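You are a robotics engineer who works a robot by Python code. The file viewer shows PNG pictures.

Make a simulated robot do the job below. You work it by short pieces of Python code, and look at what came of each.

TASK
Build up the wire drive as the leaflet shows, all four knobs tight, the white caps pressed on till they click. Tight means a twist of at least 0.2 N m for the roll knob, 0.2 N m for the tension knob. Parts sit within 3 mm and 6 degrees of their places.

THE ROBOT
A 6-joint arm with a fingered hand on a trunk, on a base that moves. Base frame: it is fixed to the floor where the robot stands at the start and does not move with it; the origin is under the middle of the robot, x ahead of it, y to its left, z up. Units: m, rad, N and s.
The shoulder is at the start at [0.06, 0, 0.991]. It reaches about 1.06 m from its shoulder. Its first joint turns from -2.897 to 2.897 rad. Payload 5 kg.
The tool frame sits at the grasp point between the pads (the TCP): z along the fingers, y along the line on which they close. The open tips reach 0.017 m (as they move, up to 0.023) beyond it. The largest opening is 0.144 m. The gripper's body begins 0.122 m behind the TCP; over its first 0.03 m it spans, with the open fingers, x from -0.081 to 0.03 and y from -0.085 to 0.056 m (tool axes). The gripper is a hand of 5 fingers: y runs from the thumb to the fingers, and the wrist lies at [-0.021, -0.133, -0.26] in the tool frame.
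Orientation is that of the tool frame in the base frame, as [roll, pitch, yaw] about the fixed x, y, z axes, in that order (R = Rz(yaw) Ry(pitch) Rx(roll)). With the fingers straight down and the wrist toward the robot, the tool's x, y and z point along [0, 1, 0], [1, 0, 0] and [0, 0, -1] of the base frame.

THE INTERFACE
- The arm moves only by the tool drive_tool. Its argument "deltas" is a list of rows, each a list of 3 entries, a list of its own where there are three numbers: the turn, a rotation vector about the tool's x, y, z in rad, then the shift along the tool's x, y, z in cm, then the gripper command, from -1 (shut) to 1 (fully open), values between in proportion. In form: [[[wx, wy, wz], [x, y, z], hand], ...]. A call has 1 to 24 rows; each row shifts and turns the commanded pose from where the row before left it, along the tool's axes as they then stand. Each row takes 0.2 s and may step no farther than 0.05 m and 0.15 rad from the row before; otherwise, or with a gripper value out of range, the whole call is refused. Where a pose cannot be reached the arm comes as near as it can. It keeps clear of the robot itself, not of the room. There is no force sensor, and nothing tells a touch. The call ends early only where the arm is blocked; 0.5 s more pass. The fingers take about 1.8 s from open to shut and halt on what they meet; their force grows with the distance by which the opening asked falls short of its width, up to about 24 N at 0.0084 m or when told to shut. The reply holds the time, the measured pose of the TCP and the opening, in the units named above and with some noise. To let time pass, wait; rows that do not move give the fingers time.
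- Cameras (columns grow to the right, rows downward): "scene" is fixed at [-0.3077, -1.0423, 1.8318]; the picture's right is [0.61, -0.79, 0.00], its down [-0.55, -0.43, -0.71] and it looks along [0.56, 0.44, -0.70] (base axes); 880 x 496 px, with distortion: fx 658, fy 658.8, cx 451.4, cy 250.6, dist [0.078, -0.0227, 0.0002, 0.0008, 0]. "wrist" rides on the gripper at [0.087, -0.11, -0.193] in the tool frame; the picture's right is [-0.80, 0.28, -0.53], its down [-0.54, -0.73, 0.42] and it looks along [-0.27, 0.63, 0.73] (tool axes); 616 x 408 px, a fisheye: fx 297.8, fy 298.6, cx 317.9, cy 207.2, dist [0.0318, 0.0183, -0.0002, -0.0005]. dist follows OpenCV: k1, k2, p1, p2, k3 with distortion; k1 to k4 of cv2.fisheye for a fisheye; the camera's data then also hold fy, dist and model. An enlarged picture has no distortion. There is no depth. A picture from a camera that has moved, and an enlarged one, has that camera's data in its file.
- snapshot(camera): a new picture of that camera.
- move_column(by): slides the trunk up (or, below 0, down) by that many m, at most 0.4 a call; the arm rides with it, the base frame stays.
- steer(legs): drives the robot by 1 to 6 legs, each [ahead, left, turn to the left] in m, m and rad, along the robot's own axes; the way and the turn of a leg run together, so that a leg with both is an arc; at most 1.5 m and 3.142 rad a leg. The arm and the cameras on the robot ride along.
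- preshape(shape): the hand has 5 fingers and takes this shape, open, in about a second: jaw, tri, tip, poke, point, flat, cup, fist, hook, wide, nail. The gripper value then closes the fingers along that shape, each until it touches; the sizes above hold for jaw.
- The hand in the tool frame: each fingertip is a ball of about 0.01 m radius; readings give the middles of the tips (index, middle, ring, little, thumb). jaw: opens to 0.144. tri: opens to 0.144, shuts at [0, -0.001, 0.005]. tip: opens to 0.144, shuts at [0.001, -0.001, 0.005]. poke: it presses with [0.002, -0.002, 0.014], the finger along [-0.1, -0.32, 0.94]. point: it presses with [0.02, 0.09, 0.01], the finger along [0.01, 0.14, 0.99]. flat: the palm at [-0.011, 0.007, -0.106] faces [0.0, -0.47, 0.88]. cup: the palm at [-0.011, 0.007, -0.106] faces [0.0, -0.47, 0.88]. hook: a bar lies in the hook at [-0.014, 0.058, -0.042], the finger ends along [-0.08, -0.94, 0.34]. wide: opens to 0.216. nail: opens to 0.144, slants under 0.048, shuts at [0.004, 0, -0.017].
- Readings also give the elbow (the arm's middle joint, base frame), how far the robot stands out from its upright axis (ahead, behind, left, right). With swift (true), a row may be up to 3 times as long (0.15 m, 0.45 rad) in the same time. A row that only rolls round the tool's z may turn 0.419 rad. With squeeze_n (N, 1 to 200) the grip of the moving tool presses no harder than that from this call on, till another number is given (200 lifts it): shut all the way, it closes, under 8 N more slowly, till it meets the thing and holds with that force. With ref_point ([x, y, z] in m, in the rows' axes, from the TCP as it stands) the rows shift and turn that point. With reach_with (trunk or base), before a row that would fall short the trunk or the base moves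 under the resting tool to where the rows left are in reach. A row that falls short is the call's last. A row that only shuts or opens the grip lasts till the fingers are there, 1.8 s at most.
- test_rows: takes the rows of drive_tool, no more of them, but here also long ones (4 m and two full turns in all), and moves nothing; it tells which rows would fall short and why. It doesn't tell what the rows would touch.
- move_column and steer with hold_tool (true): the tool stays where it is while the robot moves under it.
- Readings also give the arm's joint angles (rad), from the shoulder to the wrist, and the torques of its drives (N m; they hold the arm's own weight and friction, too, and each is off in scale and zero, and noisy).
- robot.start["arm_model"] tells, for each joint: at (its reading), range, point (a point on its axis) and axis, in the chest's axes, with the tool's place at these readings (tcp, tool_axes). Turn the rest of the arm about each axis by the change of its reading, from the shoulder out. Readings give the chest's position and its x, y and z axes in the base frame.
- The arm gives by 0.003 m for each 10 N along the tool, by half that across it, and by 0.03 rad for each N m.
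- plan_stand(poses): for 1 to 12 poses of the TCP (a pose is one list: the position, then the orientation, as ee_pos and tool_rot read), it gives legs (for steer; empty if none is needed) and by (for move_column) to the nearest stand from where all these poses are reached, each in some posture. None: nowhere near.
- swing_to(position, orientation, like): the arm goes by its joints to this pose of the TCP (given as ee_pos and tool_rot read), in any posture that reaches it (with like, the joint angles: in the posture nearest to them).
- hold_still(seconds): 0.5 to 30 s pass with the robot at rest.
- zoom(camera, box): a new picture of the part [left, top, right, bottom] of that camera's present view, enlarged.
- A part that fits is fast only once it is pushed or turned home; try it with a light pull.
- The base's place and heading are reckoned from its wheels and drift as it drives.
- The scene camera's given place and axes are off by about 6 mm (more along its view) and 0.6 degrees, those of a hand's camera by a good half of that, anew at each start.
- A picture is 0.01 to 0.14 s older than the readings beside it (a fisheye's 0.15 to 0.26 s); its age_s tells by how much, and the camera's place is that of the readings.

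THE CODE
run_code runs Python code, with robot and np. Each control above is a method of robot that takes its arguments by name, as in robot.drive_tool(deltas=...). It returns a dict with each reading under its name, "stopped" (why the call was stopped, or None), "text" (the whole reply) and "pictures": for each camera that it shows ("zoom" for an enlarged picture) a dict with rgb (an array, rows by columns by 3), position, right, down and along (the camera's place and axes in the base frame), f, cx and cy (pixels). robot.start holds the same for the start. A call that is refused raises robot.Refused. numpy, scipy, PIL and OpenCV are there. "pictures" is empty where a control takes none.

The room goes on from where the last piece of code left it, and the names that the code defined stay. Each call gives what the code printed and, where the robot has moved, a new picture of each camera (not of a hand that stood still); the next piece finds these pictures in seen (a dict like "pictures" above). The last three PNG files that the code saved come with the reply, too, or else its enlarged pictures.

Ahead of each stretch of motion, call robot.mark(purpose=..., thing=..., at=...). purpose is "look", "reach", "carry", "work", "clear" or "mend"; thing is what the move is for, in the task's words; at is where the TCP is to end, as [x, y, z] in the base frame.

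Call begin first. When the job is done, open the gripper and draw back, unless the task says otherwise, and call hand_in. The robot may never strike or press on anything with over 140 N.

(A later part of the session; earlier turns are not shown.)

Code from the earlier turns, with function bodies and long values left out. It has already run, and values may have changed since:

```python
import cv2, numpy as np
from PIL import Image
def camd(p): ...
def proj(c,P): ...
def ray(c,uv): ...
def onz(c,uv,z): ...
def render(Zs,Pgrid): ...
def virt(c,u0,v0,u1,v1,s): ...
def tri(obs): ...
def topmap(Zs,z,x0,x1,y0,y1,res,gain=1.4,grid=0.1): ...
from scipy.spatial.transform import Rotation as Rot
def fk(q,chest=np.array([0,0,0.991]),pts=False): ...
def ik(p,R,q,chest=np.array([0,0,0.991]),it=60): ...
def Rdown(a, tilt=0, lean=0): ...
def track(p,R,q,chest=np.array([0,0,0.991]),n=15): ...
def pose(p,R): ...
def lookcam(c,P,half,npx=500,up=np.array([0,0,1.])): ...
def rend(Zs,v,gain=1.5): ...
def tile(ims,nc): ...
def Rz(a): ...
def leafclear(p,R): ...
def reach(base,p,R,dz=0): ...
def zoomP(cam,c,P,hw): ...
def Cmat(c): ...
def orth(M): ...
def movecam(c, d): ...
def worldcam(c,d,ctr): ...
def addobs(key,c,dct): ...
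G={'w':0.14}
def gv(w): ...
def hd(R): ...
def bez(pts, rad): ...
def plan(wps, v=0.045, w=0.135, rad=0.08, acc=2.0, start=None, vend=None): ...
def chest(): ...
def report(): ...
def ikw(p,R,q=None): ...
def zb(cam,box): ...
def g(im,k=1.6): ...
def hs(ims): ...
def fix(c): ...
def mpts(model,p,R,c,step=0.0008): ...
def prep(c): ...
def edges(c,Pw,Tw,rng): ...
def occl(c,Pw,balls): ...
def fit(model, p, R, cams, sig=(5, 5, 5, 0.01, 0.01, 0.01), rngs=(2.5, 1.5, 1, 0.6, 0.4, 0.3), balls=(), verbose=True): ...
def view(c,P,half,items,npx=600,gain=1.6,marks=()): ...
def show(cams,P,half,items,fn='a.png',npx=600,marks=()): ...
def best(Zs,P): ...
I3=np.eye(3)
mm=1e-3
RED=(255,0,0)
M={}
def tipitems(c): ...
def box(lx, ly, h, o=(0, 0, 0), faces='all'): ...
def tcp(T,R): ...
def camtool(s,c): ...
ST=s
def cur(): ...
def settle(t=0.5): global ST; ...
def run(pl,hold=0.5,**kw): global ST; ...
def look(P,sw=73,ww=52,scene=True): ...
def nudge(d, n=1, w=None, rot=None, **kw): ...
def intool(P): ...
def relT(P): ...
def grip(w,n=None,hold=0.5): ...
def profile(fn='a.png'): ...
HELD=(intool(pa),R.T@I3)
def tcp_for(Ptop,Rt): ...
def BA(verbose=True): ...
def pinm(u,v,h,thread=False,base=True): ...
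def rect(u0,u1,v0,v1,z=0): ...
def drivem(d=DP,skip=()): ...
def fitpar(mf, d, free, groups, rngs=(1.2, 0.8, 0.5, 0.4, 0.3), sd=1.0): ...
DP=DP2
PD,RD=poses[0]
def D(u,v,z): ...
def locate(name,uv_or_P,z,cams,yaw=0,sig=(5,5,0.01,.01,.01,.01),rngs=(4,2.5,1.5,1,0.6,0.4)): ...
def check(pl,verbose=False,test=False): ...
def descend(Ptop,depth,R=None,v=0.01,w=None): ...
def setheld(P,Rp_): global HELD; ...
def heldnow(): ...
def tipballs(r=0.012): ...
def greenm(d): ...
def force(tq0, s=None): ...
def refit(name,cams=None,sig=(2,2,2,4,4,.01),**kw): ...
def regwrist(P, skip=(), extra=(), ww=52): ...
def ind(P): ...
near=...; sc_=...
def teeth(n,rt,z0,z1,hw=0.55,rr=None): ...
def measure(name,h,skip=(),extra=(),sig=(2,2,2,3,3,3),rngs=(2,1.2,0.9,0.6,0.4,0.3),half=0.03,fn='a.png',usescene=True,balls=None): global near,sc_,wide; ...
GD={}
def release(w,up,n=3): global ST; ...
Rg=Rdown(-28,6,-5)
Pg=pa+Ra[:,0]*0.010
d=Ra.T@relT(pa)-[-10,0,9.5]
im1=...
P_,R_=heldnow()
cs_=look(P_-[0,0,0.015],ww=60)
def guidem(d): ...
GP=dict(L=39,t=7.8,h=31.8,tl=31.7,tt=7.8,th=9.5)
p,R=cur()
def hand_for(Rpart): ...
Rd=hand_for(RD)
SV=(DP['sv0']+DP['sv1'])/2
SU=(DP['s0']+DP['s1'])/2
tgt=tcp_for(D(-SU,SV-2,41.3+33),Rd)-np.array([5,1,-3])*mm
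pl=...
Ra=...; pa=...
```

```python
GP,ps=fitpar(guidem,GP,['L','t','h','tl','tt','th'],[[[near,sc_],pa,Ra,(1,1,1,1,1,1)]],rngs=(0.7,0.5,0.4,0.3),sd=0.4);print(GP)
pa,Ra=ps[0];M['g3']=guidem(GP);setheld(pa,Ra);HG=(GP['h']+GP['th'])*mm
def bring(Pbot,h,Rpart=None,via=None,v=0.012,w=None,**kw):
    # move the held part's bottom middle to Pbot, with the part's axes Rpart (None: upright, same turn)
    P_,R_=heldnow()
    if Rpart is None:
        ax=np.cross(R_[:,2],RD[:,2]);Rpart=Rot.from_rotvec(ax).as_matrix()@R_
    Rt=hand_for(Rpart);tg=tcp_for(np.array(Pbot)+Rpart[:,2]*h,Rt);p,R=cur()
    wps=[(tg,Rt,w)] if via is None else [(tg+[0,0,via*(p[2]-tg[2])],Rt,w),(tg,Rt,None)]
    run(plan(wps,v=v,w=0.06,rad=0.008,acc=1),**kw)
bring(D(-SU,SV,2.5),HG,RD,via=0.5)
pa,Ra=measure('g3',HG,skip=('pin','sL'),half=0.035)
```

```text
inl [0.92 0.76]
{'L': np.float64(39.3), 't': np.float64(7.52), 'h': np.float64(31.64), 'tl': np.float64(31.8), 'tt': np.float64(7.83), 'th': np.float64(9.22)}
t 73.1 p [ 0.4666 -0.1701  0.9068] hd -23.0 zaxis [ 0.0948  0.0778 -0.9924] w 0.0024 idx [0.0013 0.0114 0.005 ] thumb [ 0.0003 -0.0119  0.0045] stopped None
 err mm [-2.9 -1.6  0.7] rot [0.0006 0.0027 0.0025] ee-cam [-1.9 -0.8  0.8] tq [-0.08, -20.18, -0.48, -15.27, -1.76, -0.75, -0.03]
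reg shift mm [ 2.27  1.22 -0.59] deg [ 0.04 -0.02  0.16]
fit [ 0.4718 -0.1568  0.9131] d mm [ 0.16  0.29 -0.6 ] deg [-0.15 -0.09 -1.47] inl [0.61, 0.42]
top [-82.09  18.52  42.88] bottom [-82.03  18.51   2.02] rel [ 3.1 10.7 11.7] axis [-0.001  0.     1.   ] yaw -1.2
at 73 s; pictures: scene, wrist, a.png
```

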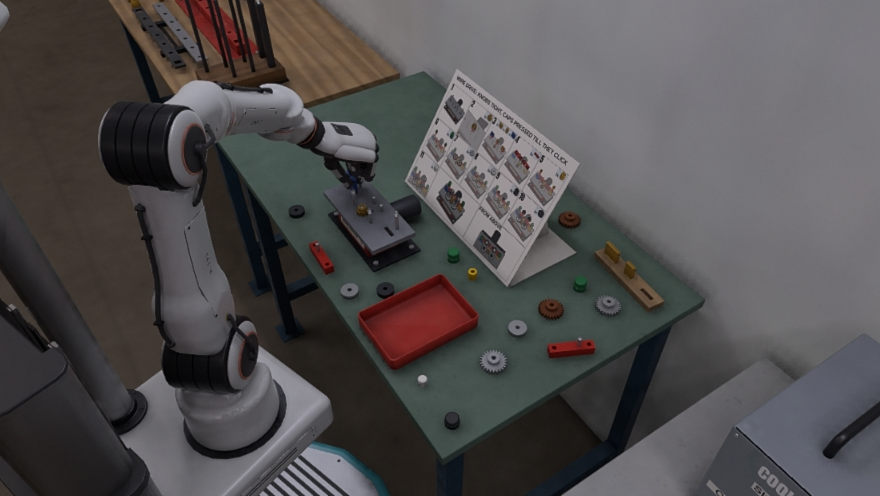

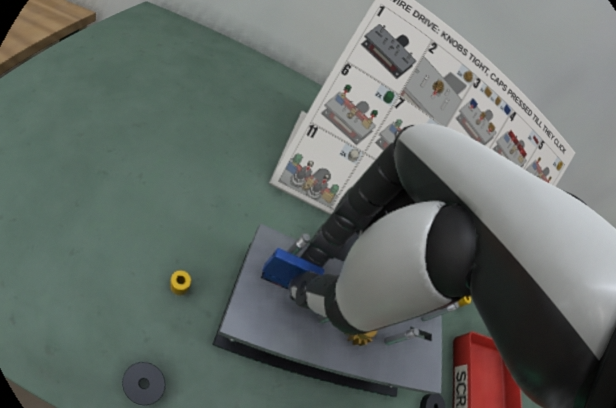

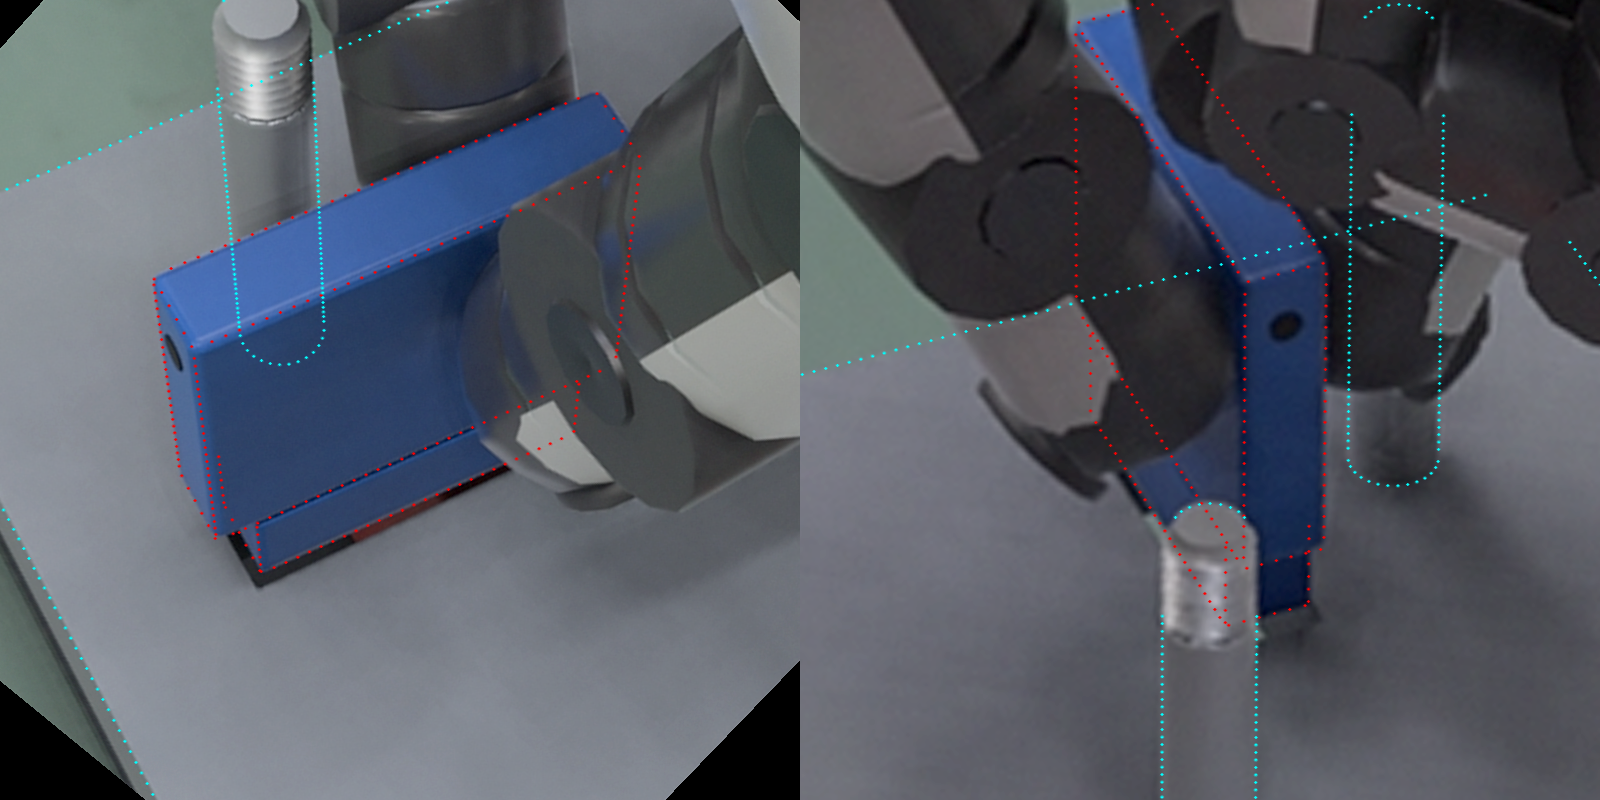

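```python
def insert(dxy,dz,yaw=0,pre=0.0,n=3,ref=None,**kw):
    # first the small correction (drive axes, mm, about the part's middle), then straight down
    p,R=cur();P_,R_=heldnow();Ry=Rot.from_rotvec(RD[:,2]*np.radians(yaw)).as_matrix();R1=Ry@R
    p1=P_+Ry@(p-P_)+RD@np.array([dxy[0],dxy[1],-pre])*mm;rows=[]
    if np.linalg.norm(p1-p)>0.00015 or abs(yaw)>0.2:
        rows=[[Rot.from_matrix(R.T@R1).as_rotvec().tolist(),(100*R.T@(p1-p)).tolist(),gv(G['w'])]]
    else: p1=p;R1=R;pre=0
    d=-RD[:,2]*(dz-pre)*mm;wt=np.linspace(0.6,1.4,n) if n>1 else np.ones(1);wt/=wt.sum()
    for k in wt: rows.append([[0,0,0],(100*R1.T@d*k).tolist(),gv(G['w'])])
    run(dict(rows=rows,P=[p1+d],R=[R1],w=G['w']),**kw)
tq0=np.array(ST['joint torques'])
insert((-0.3,0.45),6,yaw=1.0,pre=0.3);print('F',force(tq0))
pa,Ra=measure('g3',HG,skip=('pin','sL'),half=0.035)
```

```text
t 74.6 p [ 0.4674 -0.1701  0.9009] hd -22.1 zaxis [ 0.0936  0.0771 -0.9926] w 0.0024 idx [0.0013 0.0114 0.005 ] thumb [ 0.0003 -0.0119  0.0045] stopped None
 err mm [-2.3 -1.3  0.7] rot [-0.003   0.0004 -0.0041] ee-cam [-1.4 -0.6  0.1] tq [-0.06, -20.24, -0.64, -15.66, -1.69, -0.72, -0.01]
F [-0.2461 -0.0518 -0.2364]
reg shift mm [ 2.63  1.62 -1.29] deg [0.07 0.02 0.05]
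fit [ 0.4728 -0.1563  0.9066] d mm [0.04 0.04 0.05] deg [ 0.01 -0.1   0.18] inl [0.5, 0.37]
top [-82.81  19.29  36.34] bottom [-82.71  19.34  -4.52] rel [ 3.  10.8 11.7] axis [-0.003 -0.001  1.   ] yaw -0.2
at 75 s; pictures: scene, wrist, a.png
```

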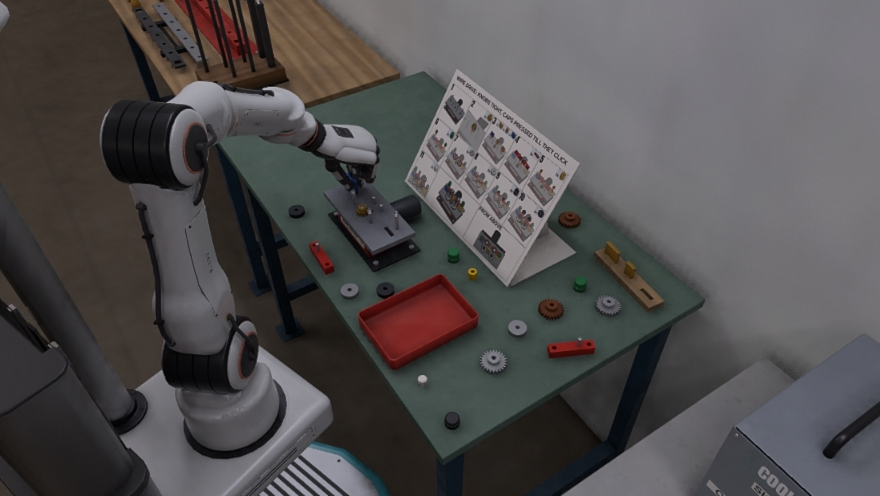

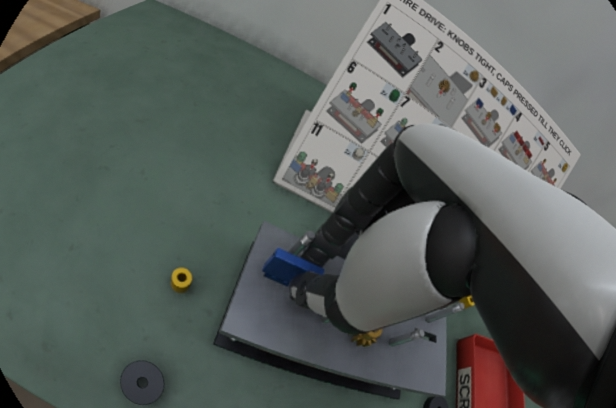

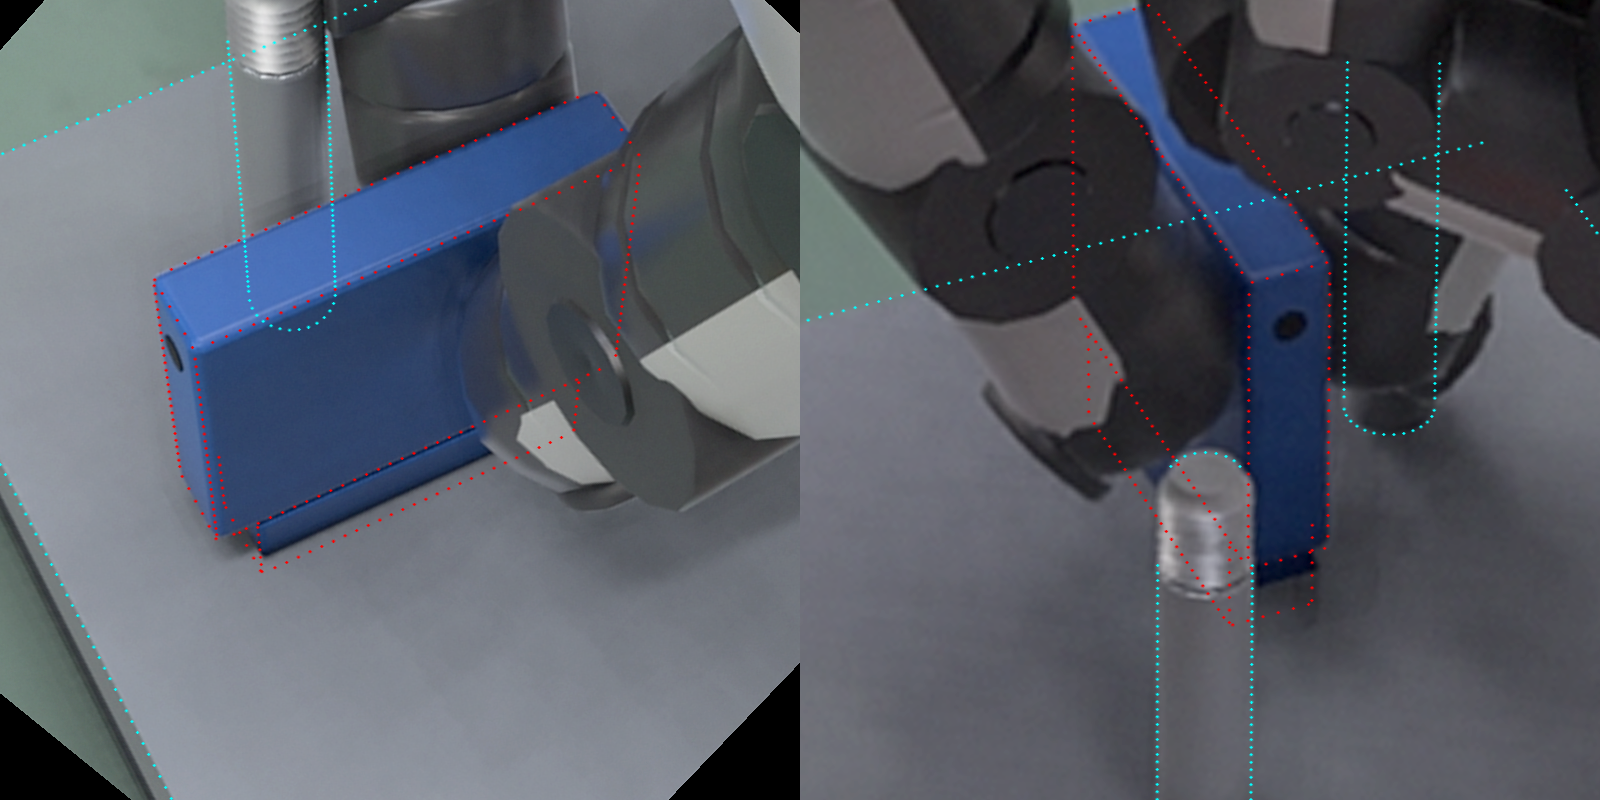

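```python
robot.mark(purpose='work',thing='blue guide',at=(cur()[0]-[0,0,0.005]).tolist())
insert((0.2,-0.2),6.8,n=2);print('F',force(tq0))
M['g3b']=box(GP['L']*mm,GP['t']*mm,GP['h']*mm)
pa,Ra=measure('g3b',GP['h']*mm,skip=('pin','sL'),half=0.035)
```

```text
t 76.0 p [ 0.4663 -0.1707  0.8964] hd -22.1 zaxis [ 0.0964  0.0783 -0.9923] w 0.0024 idx [0.0013 0.0114 0.005 ] thumb [ 0.0003 -0.0119  0.0045] stopped None
 err mm [-3.4 -2.   3.6] rot [-0.     -0.0031 -0.0017] ee-cam [-0.5  1.4 -1.6] tq [-0.4, -18.35, -0.61, -13.21, -1.32, -0.52, -0.08]
F [ 1.2937 -0.1881  3.2252]
reg shift mm [ 3.55  2.16 -1.89] deg [0.01 0.05 0.08]
fit [ 0.4726 -0.1564  0.9019] d mm [ 0.02 -0.14  0.36] deg [ 0.37  0.01 -0.22] inl [0.62, 0.38]
top [-82.64  19.22  31.63] bottom [-82.78  19.25  -0.01] rel [ 3.  10.7 12.1] axis [ 0.004 -0.001  1.   ] yaw -0.4
at 76 s; pictures: scene, wrist, a.png
```

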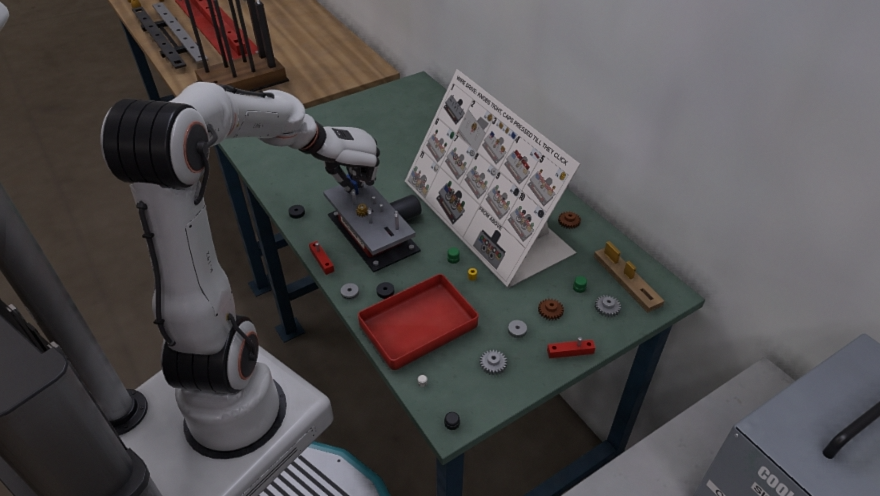

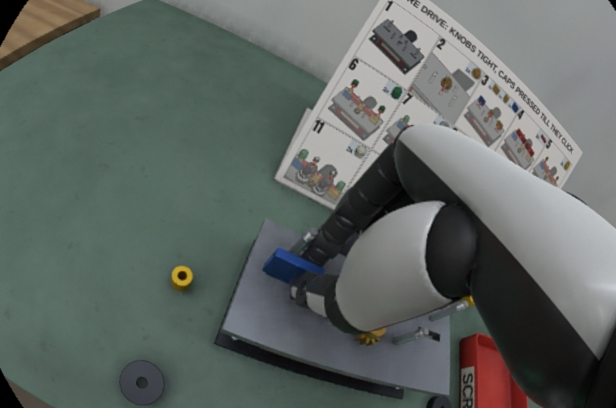

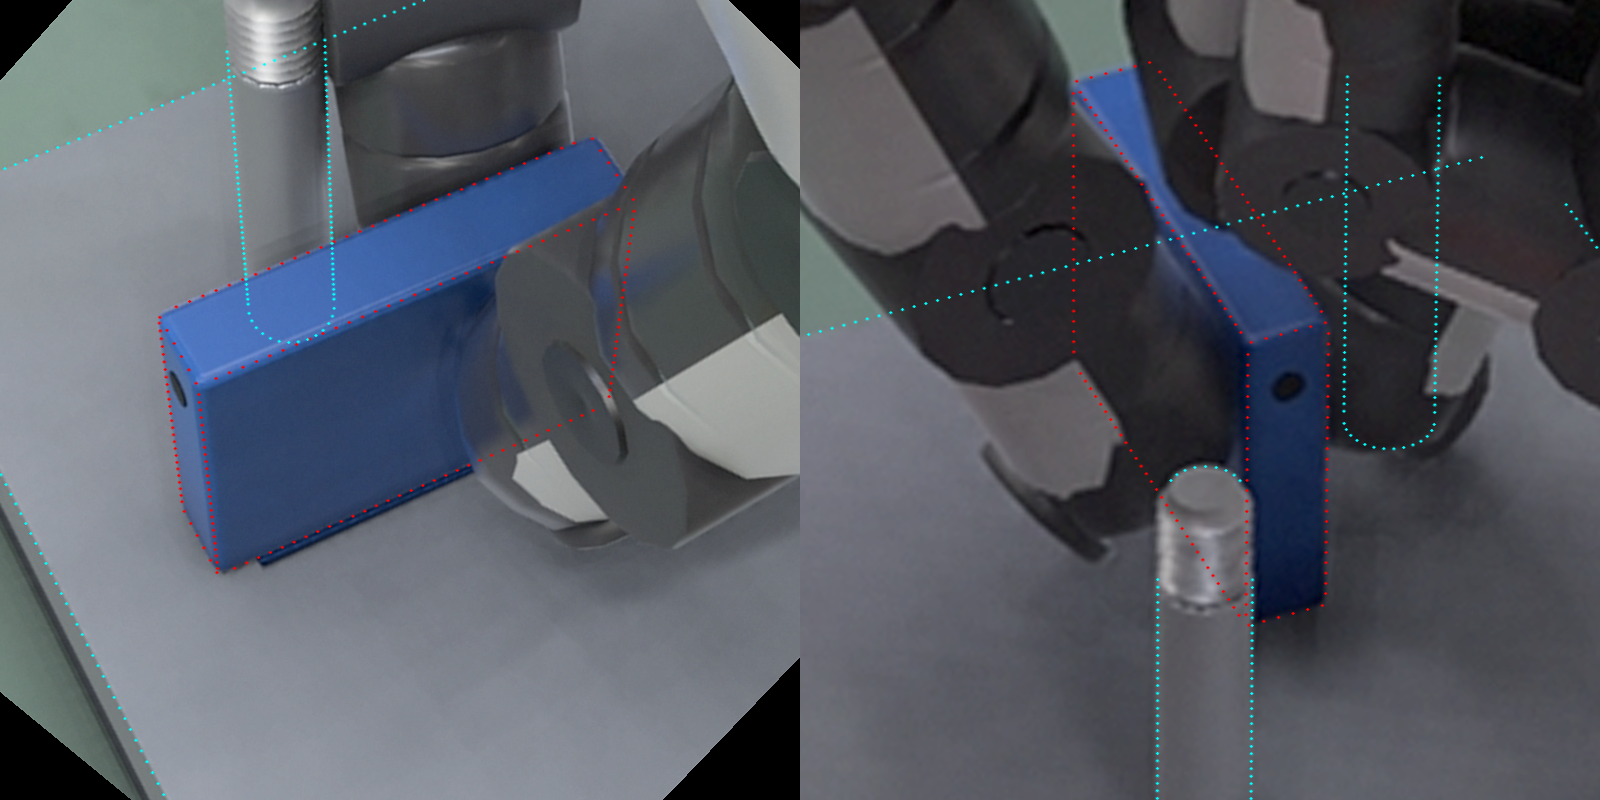

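```python
def placed(model,P,R=None):
    # a seated part as edges in the drive's axes
    R=I3 if R is None else R;o=[]
    for it in model:
        if it[0]=='l': o.append(('l',P+R@np.array(it[1]),P+R@np.array(it[2]))+(([R@np.array(n) for n in it[3]],) if len(it)>3 else ()))
        elif it[0]=='c': o.append(('c',it[1],it[2]+P[2],it[3],P[:2]+(R[:2,:2]@np.array(it[4]) if len(it)>4 else 0)))
        else: o.append(('s',it[1],it[2]+P[2],it[3]+P[2],P[:2]+(R[:2,:2]@np.array(it[4]) if len(it)>4 else 0)))
    return o
SKIP=['pin','sL'];EXTRA=[]
robot.mark(purpose='clear',thing='blue guide',at=(cur()[0]+[0,0,0.06]).tolist())
release(0.0135,0)
Rg=Rdown(-28,8,-5);Pg=GD['g2'][1]
p,R=cur();tg=tcp(Pg+[0,0,0.022],Rg)+np.array([3,2,-4])*mm
print(leafclear(tcp(Pg,Rg),Rg))
pl=plan([(p+[0,0,0.07]+RD[:,0]*0.004,None,None),([0.43,-0.45,0.975],Rdown(-35,6,-5),0.022),([0.50,-0.76,0.95],Rdown(-35,8,-5),None),(tg+[0,-0.012,0.04],Rg,None),(tg,Rg,None)],rad=0.1,v=0.044)
if check(pl):
    robot.mark(purpose='reach',thing='short brass guide',at=tcp(Pg-[0,0,0.006],Rg).tolist());run(pl)
    M['g2b']=box(23*mm,7.6*mm,31.6*mm)
    cs_=look(GD['g2'][1]-[0,0,0.015],ww=60)
    pa,Ra=fit(M['g2b'],GD['g2'][1],GD['g2'][2],cs_[:1],sig=(5,5,1,.01,.01,1),rngs=(4,2.5,1.5,1,.6,.4),balls=tipballs());print(relT(pa),hd(Ra))
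    Image.fromarray(np.hstack([view(c,pa,0.045,tipitems(c)+[(M['g2b'],pa,Ra,RED)],800) for c in cs_])).save('a.png')
```

```text
('cam', np.float64(0.01))
rows 22 ikerr 0.0000 maxdq 0.21 sv 0.048 q4 1.15..2.26 q [ 0.57  0.76  0.    1.17  0.19  0.58 -0.41] leaf ('cam', np.float64(0.011))
t 83.6 p [ 0.6735 -0.7598  0.8673] hd -28.8 zaxis [ 0.1441  0.0831 -0.9861] w 0.0204 idx [0.0012 0.02   0.0051] thumb [-0.0005 -0.0215  0.0037] stopped None
 err mm [-5.4 -1.4 -2.9] rot [ 0.0019 -0.0019 -0.0024] ee-cam [-0.6 -1.3  0.7] tq [0.13, -38.89, -0.59, -17.36, 0.32, -1.69, -0.02]
fit [ 0.6748 -0.7576  0.8474] d mm [-1.16  1.32 -0.12] deg [ 0.   -0.   -0.34] inl [0.48]
[  1.1888   0.7064 -15.1953] -24.50721500400777
at 84 s; pictures: scene, wrist, a.png
```

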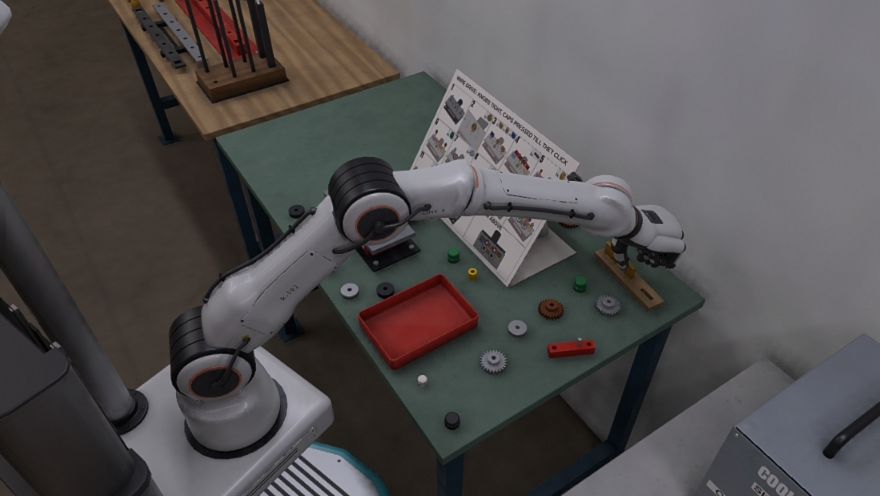

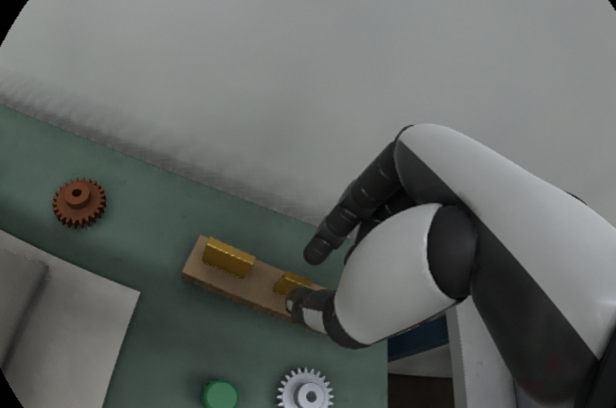

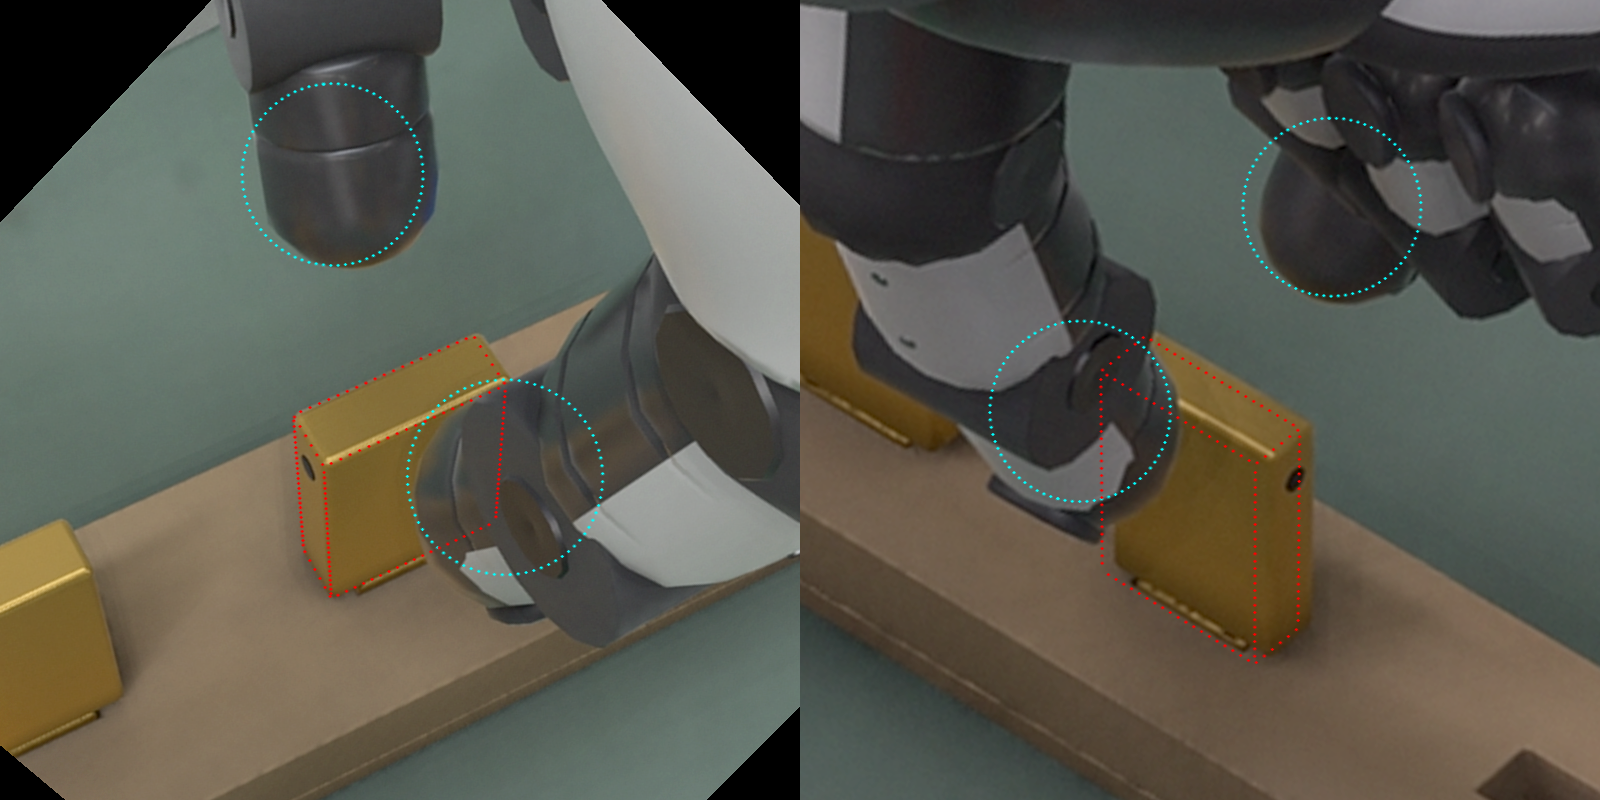

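```python
descend(pa,0.0055,Rg)
cs_=look(pa-[0,0,0.012],ww=60,scene=False)
pa,Ra=fit(M['g2b'],pa,Ra,cs_[:1],sig=(4,4,1,.01,.01,1),rngs=(3,2,1.5,1,.6,.4),balls=tipballs());d=Ra.T@relT(pa);print(d)
im1=[view(c,pa,0.04,tipitems(c)+[(M['g2b'],pa,Ra,RED)]) for c in cs_]
GP2=dict(L=23.1,t=7.55,h=31.64,tl=15.9,tt=7.83,th=9.22);M['g2']=guidem(GP2)
if abs(d[0])<2.5 and abs(d[1])<2.5 and 4.5<d[2]<9:
    setheld(pa,Ra);grip(0,12)
    robot.mark(purpose='carry',thing='short brass guide',at=D(0,19,28).tolist())
    p,R=cur();run(plan([(p+[0,0,0.026],None,None)],v=0.008,acc=1))
    P_,R_=heldnow();cs_=look(P_-[0,0,0.015],ww=60);pa,Ra,_=refit('g2',cs_[:1],sig=(3,3,2,4,4,4),rngs=(3,2,1.5,1,.6,.4))
    im1+=[view(c,pa-[0,0,0.015],0.04,[(M['g2'],pa,Ra,RED)]) for c in cs_]
Image.fromarray(np.hstack(im1)).save('a.png')
```

```text
t 85.3 p [ 0.6758 -0.7584  0.8467] hd -28.8 zaxis [ 0.1455  0.0829 -0.9859] w 0.0204 idx [0.0012 0.02   0.0051] thumb [-0.0005 -0.0215  0.0037] stopped None
 err mm [1.1 0.7 0.1] rot [ 0.0017 -0.0034 -0.002 ] ee-cam [-2.1 -0.4  1.3] tq [-0.08, -39.29, -0.52, -16.73, 0.36, -1.75, -0.03]
fit [ 0.675  -0.7571  0.8475] d mm [0.15 0.46 0.11] deg [0.   0.   0.02] inl [0.5]
[ 0.6114 -0.814   5.4694]
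t 87.3 p [ 0.6758 -0.7584  0.8466] hd -28.8 zaxis [ 0.1454  0.0827 -0.9859] w 0.001 idx [0.0036 0.0109 0.0066] thumb [-0.0005 -0.0126  0.0045] stopped None
 err mm [-0.  -0.  -0.2] rot [-0.0002  0.0002 -0.    ] ee-cam [-2.2 -0.4  1.2] tq [-0.25, -39.52, -0.62, -17.36, 0.42, -1.74, -0.03]
t 89.3 p [ 0.6767 -0.7578  0.8752] hd -28.9 zaxis [ 0.144   0.0838 -0.986 ] w 0.0021 idx [0.002  0.0115 0.0062] thumb [-0.0005 -0.0126  0.0045] stopped None
 err mm [0.9 0.6 2.7] rot [ 0.0012  0.0014 -0.0004] ee-cam [-2.1 -1.5 -1.1] tq [-0.06, -39.42, -0.34, -17.48, 0.44, -1.84, -0.07]
fit [ 0.6753 -0.756   0.876 ] d mm [-0.48  0.52  0.01] deg [ 1.6   0.19 -1.2 ] inl [0.47]
rel [-1.4648  0.2922  5.4831] axis [ 0.0046 -0.0289  0.9996]
at 89 s; pictures: scene, wrist, a.png
```

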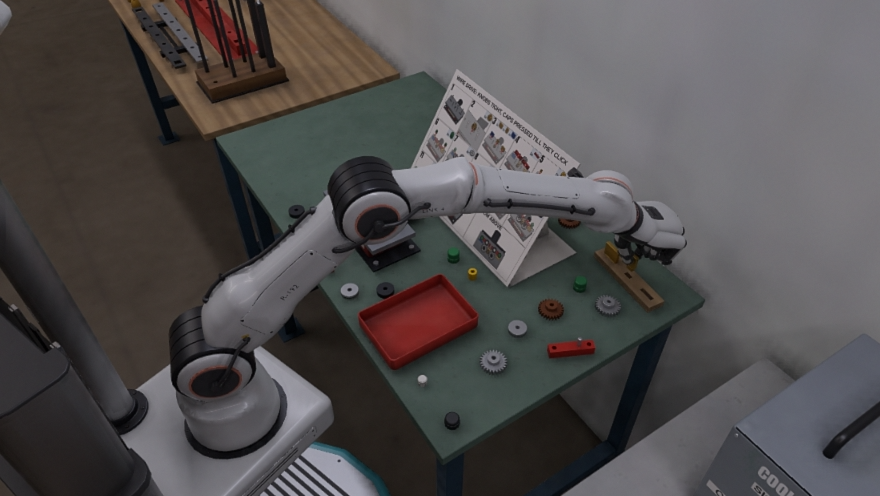

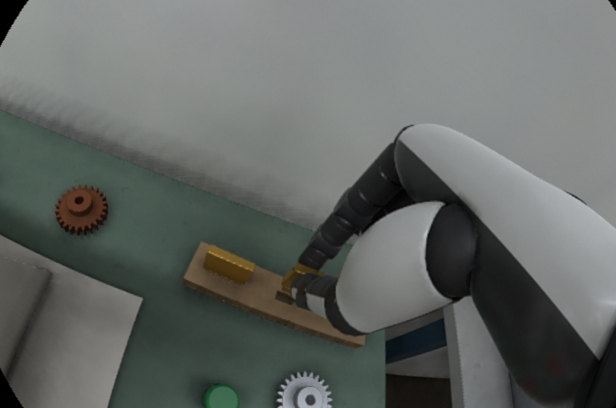

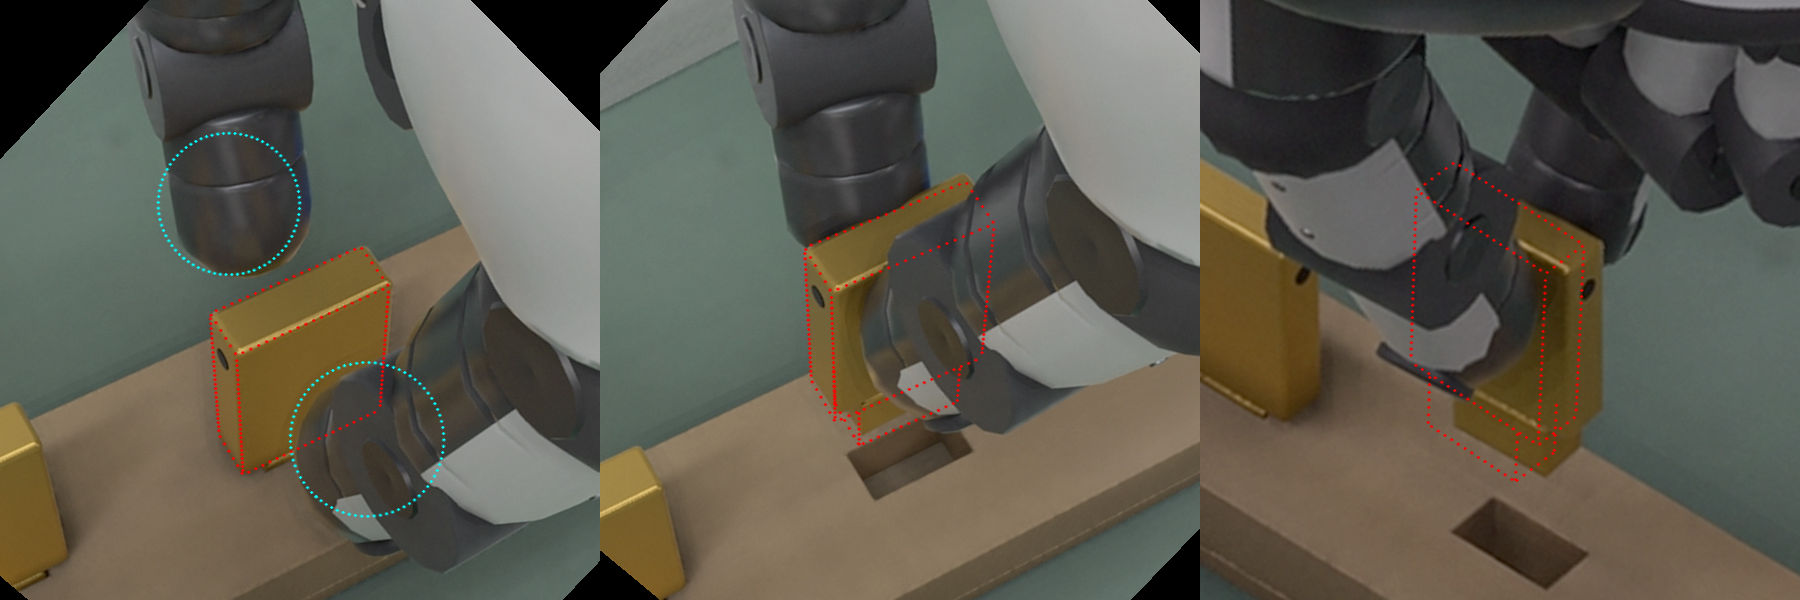

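```python
setheld(pa,Ra);p,R=cur()
Rd=hand_for(RD);print(hd(Rd),Rd[:,2])
tgt=tcp_for(D(0,SV,HG*1e3+26),Rd)-np.array([2,1,-2])*mm
pl=plan([(p+[-0.01,-0.01,0.05],None,None),([0.50,-0.74,0.975],Rz(-10)@R,None),([0.41,-0.45,0.99],Rz(-10)@R,None),(tgt*[1,1,0]+[-0.005,-0.02,0.985],Rd,None),(tgt,Rd,None)],rad=0.12,v=0.044)
if check(pl):
    run(pl)
    pa,Ra=measure('g2',HG,skip=SKIP,sig=(3,3,3,5,5,4),rngs=(3,2,1.2,0.9,0.6,0.4),half=0.04)
```

```text
-21.290885349554525 [ 0.1386  0.0769 -0.9874]
rows 19 ikerr 0.0000 maxdq 0.19 sv 0.052 q4 1.19..2.29 q [-0.42 -0.17  0.    2.25 -1.03  0.68  1.27] leaf ('cam', np.float64(0.021))
t 94.7 p [ 0.4429 -0.2412  0.9362] hd -21.0 zaxis [ 0.1365  0.0734 -0.9879] w 0.0021 idx [0.002  0.0115 0.0062] thumb [ 0.0009 -0.0131  0.0037] stopped None
 err mm [-3.3 -3.7 -2. ] rot [-0.0041  0.0018  0.0041] ee-cam [-0.9  0.7 -0. ] tq [-0.16, -15.69, -0.58, -16.45, -1.59, -1.04, 0.01]
reg shift mm [ 3.76  1.36 -1.47] deg [0.05 0.25 0.05]
fit [ 0.4452 -0.2372  0.937 ] d mm [0.04 1.03 1.55] deg [-1.09 -2.02 -0.93] inl [0.47, 0.52]
top [ 2.61 18.39 66.96] bottom [ 3.1  19.8  26.13] rel [-1.5  1.3  7. ] axis [-0.012 -0.034  0.999] yaw -0.6
at 95 s; pictures: scene, wrist, a.png
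```

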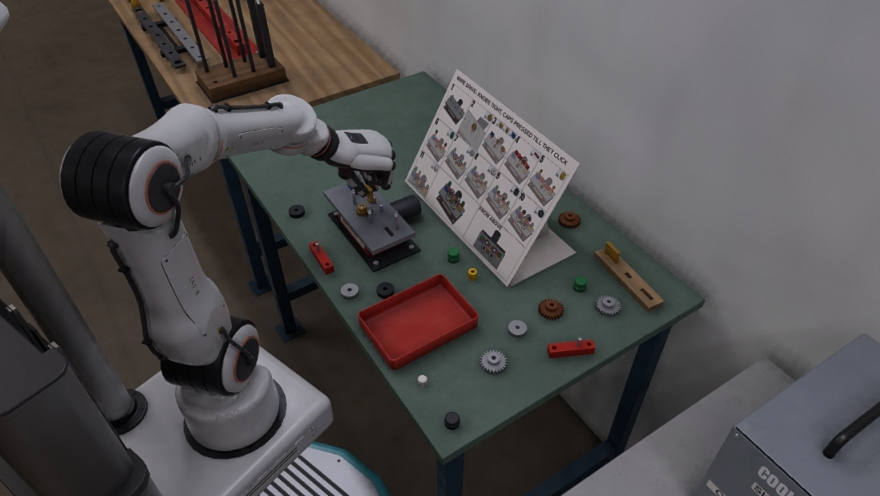

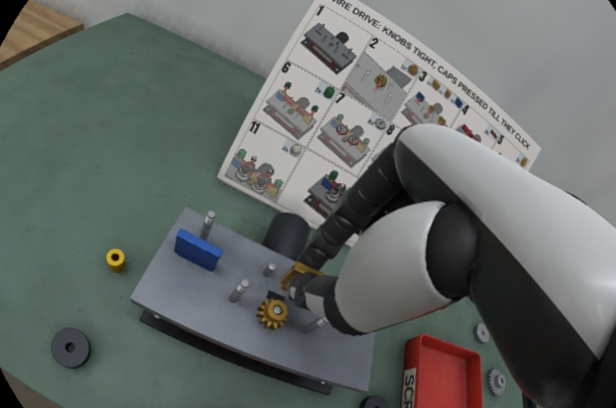

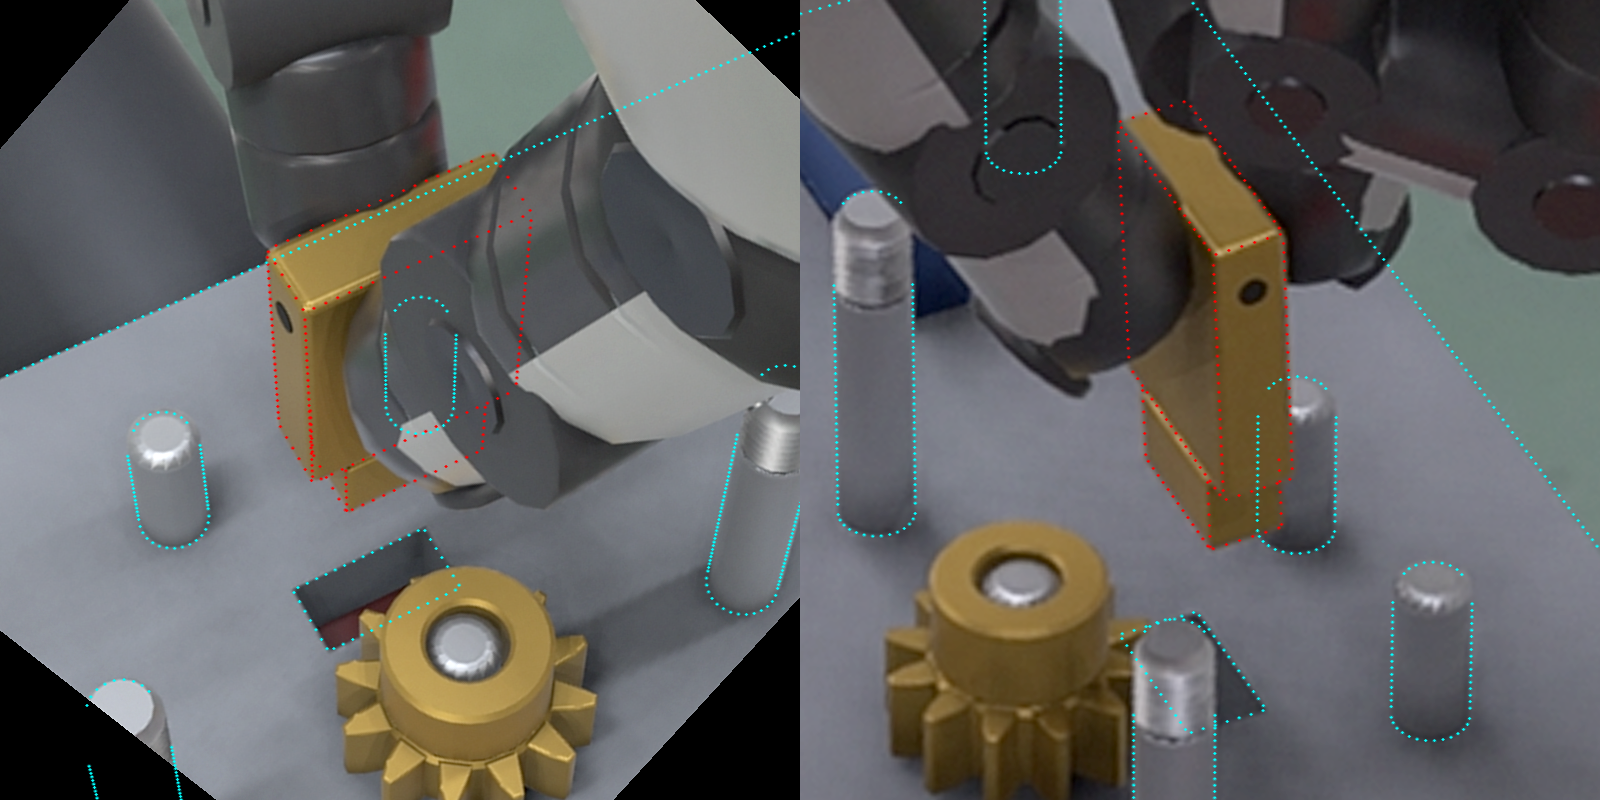

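```python
bring(D(0,SV+0.2,2.5),HG,RD,via=0.6)
pa,Ra=measure('g2',HG,skip=SKIP+['sM'],half=0.03)
```

```text
t 96.4 p [ 0.4452 -0.2377  0.9125] hd -20.6 zaxis [ 0.1022  0.097  -0.99  ] w 0.0021 idx [0.002  0.0115 0.0062] thumb [ 0.0024 -0.0131  0.0042] stopped None
 err mm [-3.  -0.2  1.5] rot [-0.0003  0.0007 -0.004 ] ee-cam [-0.5  0.   0.3] tq [-0.09, -16.84, -0.47, -15.87, -1.36, -1.07, -0.05]
reg shift mm [ 3.6   1.19 -0.81] deg [0.03 0.15 0.11]
fit [ 0.4473 -0.2339  0.9142] d mm [-0.08  0.11  0.12] deg [-0.26 -0.43 -0.31] inl [0.44, 0.46]
top [-1.2  19.39 44.12] bottom [-1.09 19.61  3.27] rel [-1.3  1.2  7.2] axis [-0.003 -0.005  1.   ] yaw -0.4
at 96 s; pictures: scene, wrist, a.png
```

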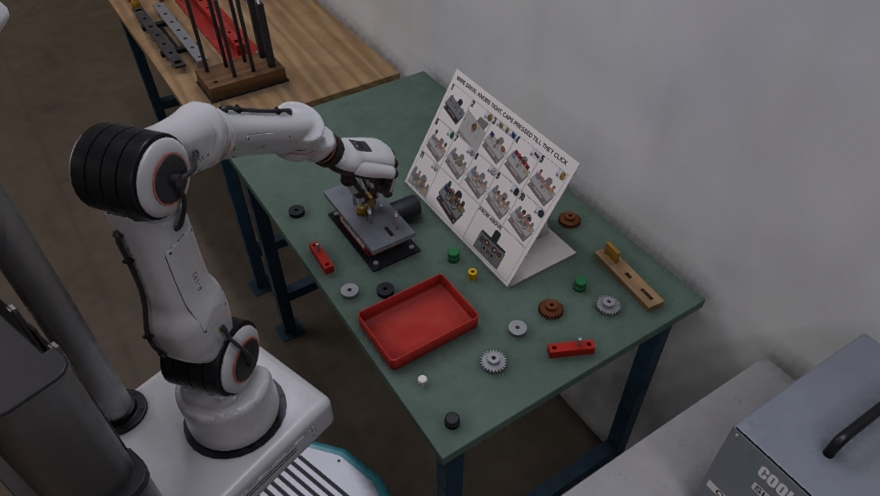

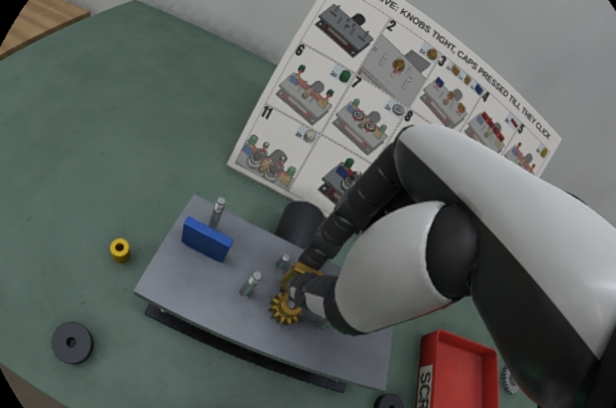

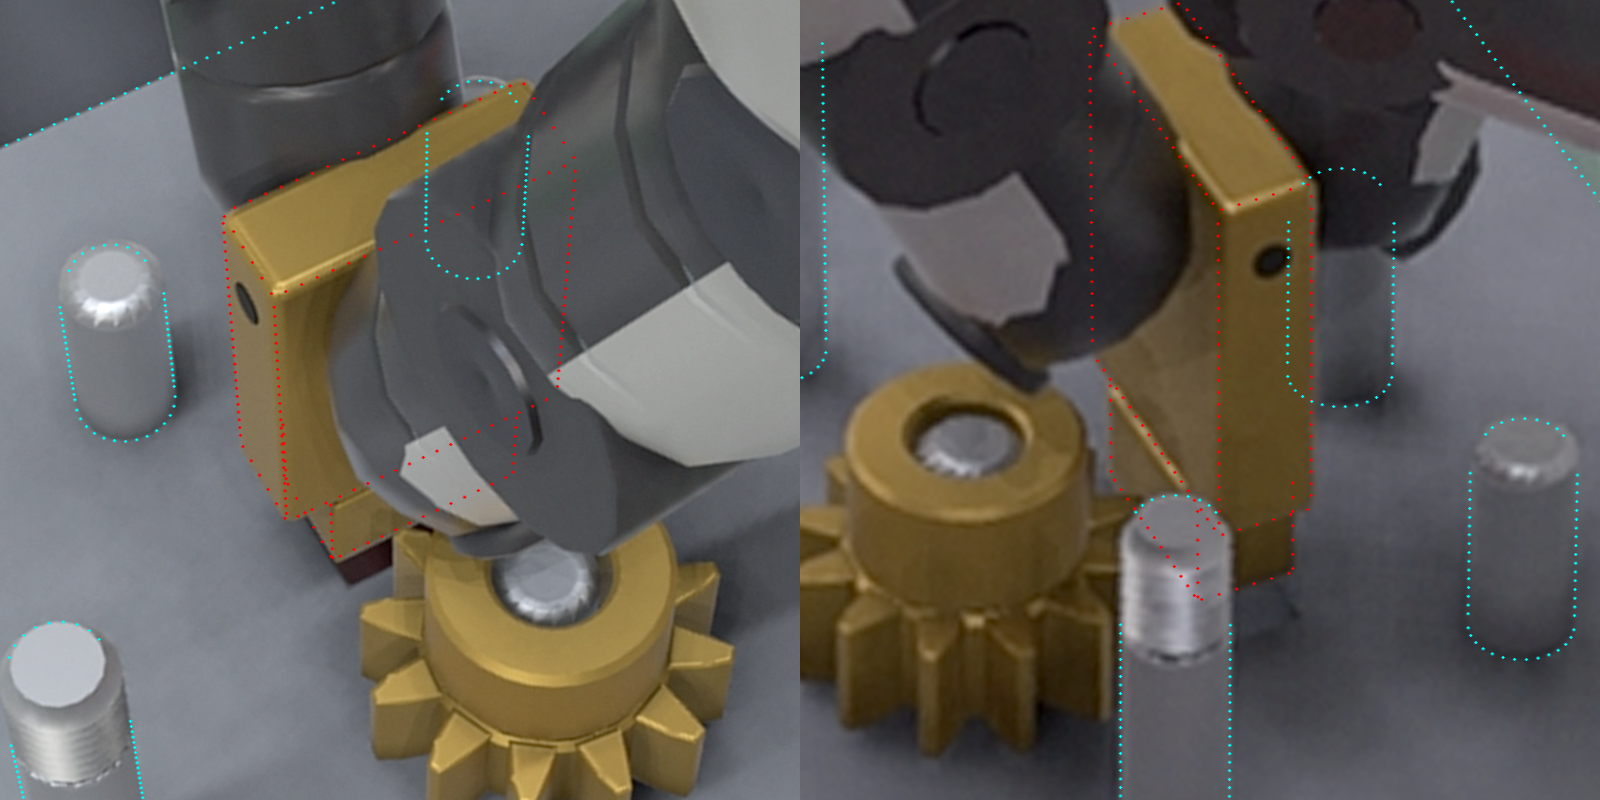

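```python
tq0=np.array(ST['joint torques'])
insert((1.05,-0.6),7.8,yaw=0.3,pre=0.6);print('F',force(tq0))
M['g2b']=box(GP2['L']*mm,GP2['t']*mm,GP2['h']*mm)
pa,Ra=measure('g2b',GP2['h']*mm,skip=SKIP+['sM'],half=0.03)
```

```text
t 98.1 p [ 0.443  -0.2372  0.9109] hd -20.1 zaxis [ 0.1031  0.1021 -0.9894] w 0.0028 idx [0.002  0.0115 0.0062] thumb [ 0.0006 -0.0123  0.0033] stopped None
 err mm [-4.9  0.1  7. ] rot [ 0.0037 -0.0046  0.0024] ee-cam [ 0.2  0.2 -0.5] tq [-0.52, -11.5, -0.43, -11.01, -0.75, -0.65, -0.15]
F [-1.2032 -1.235  10.8263]
reg shift mm [ 3.78  1.05 -2.25] deg [-0.13  0.02  0.11]
fit [ 0.4458 -0.234   0.9118] d mm [ 0.6  -0.51  0.62] deg [0.79 2.15 1.15] inl [0.42, 0.44]
top [-0.64 18.04 41.67] bottom [-0.67 17.05 10.05] rel [-0.8  0.7  7.8] axis [0.001 0.031 1.   ] yaw 1.3
at 98 s; pictures: scene, wrist, a.png
```

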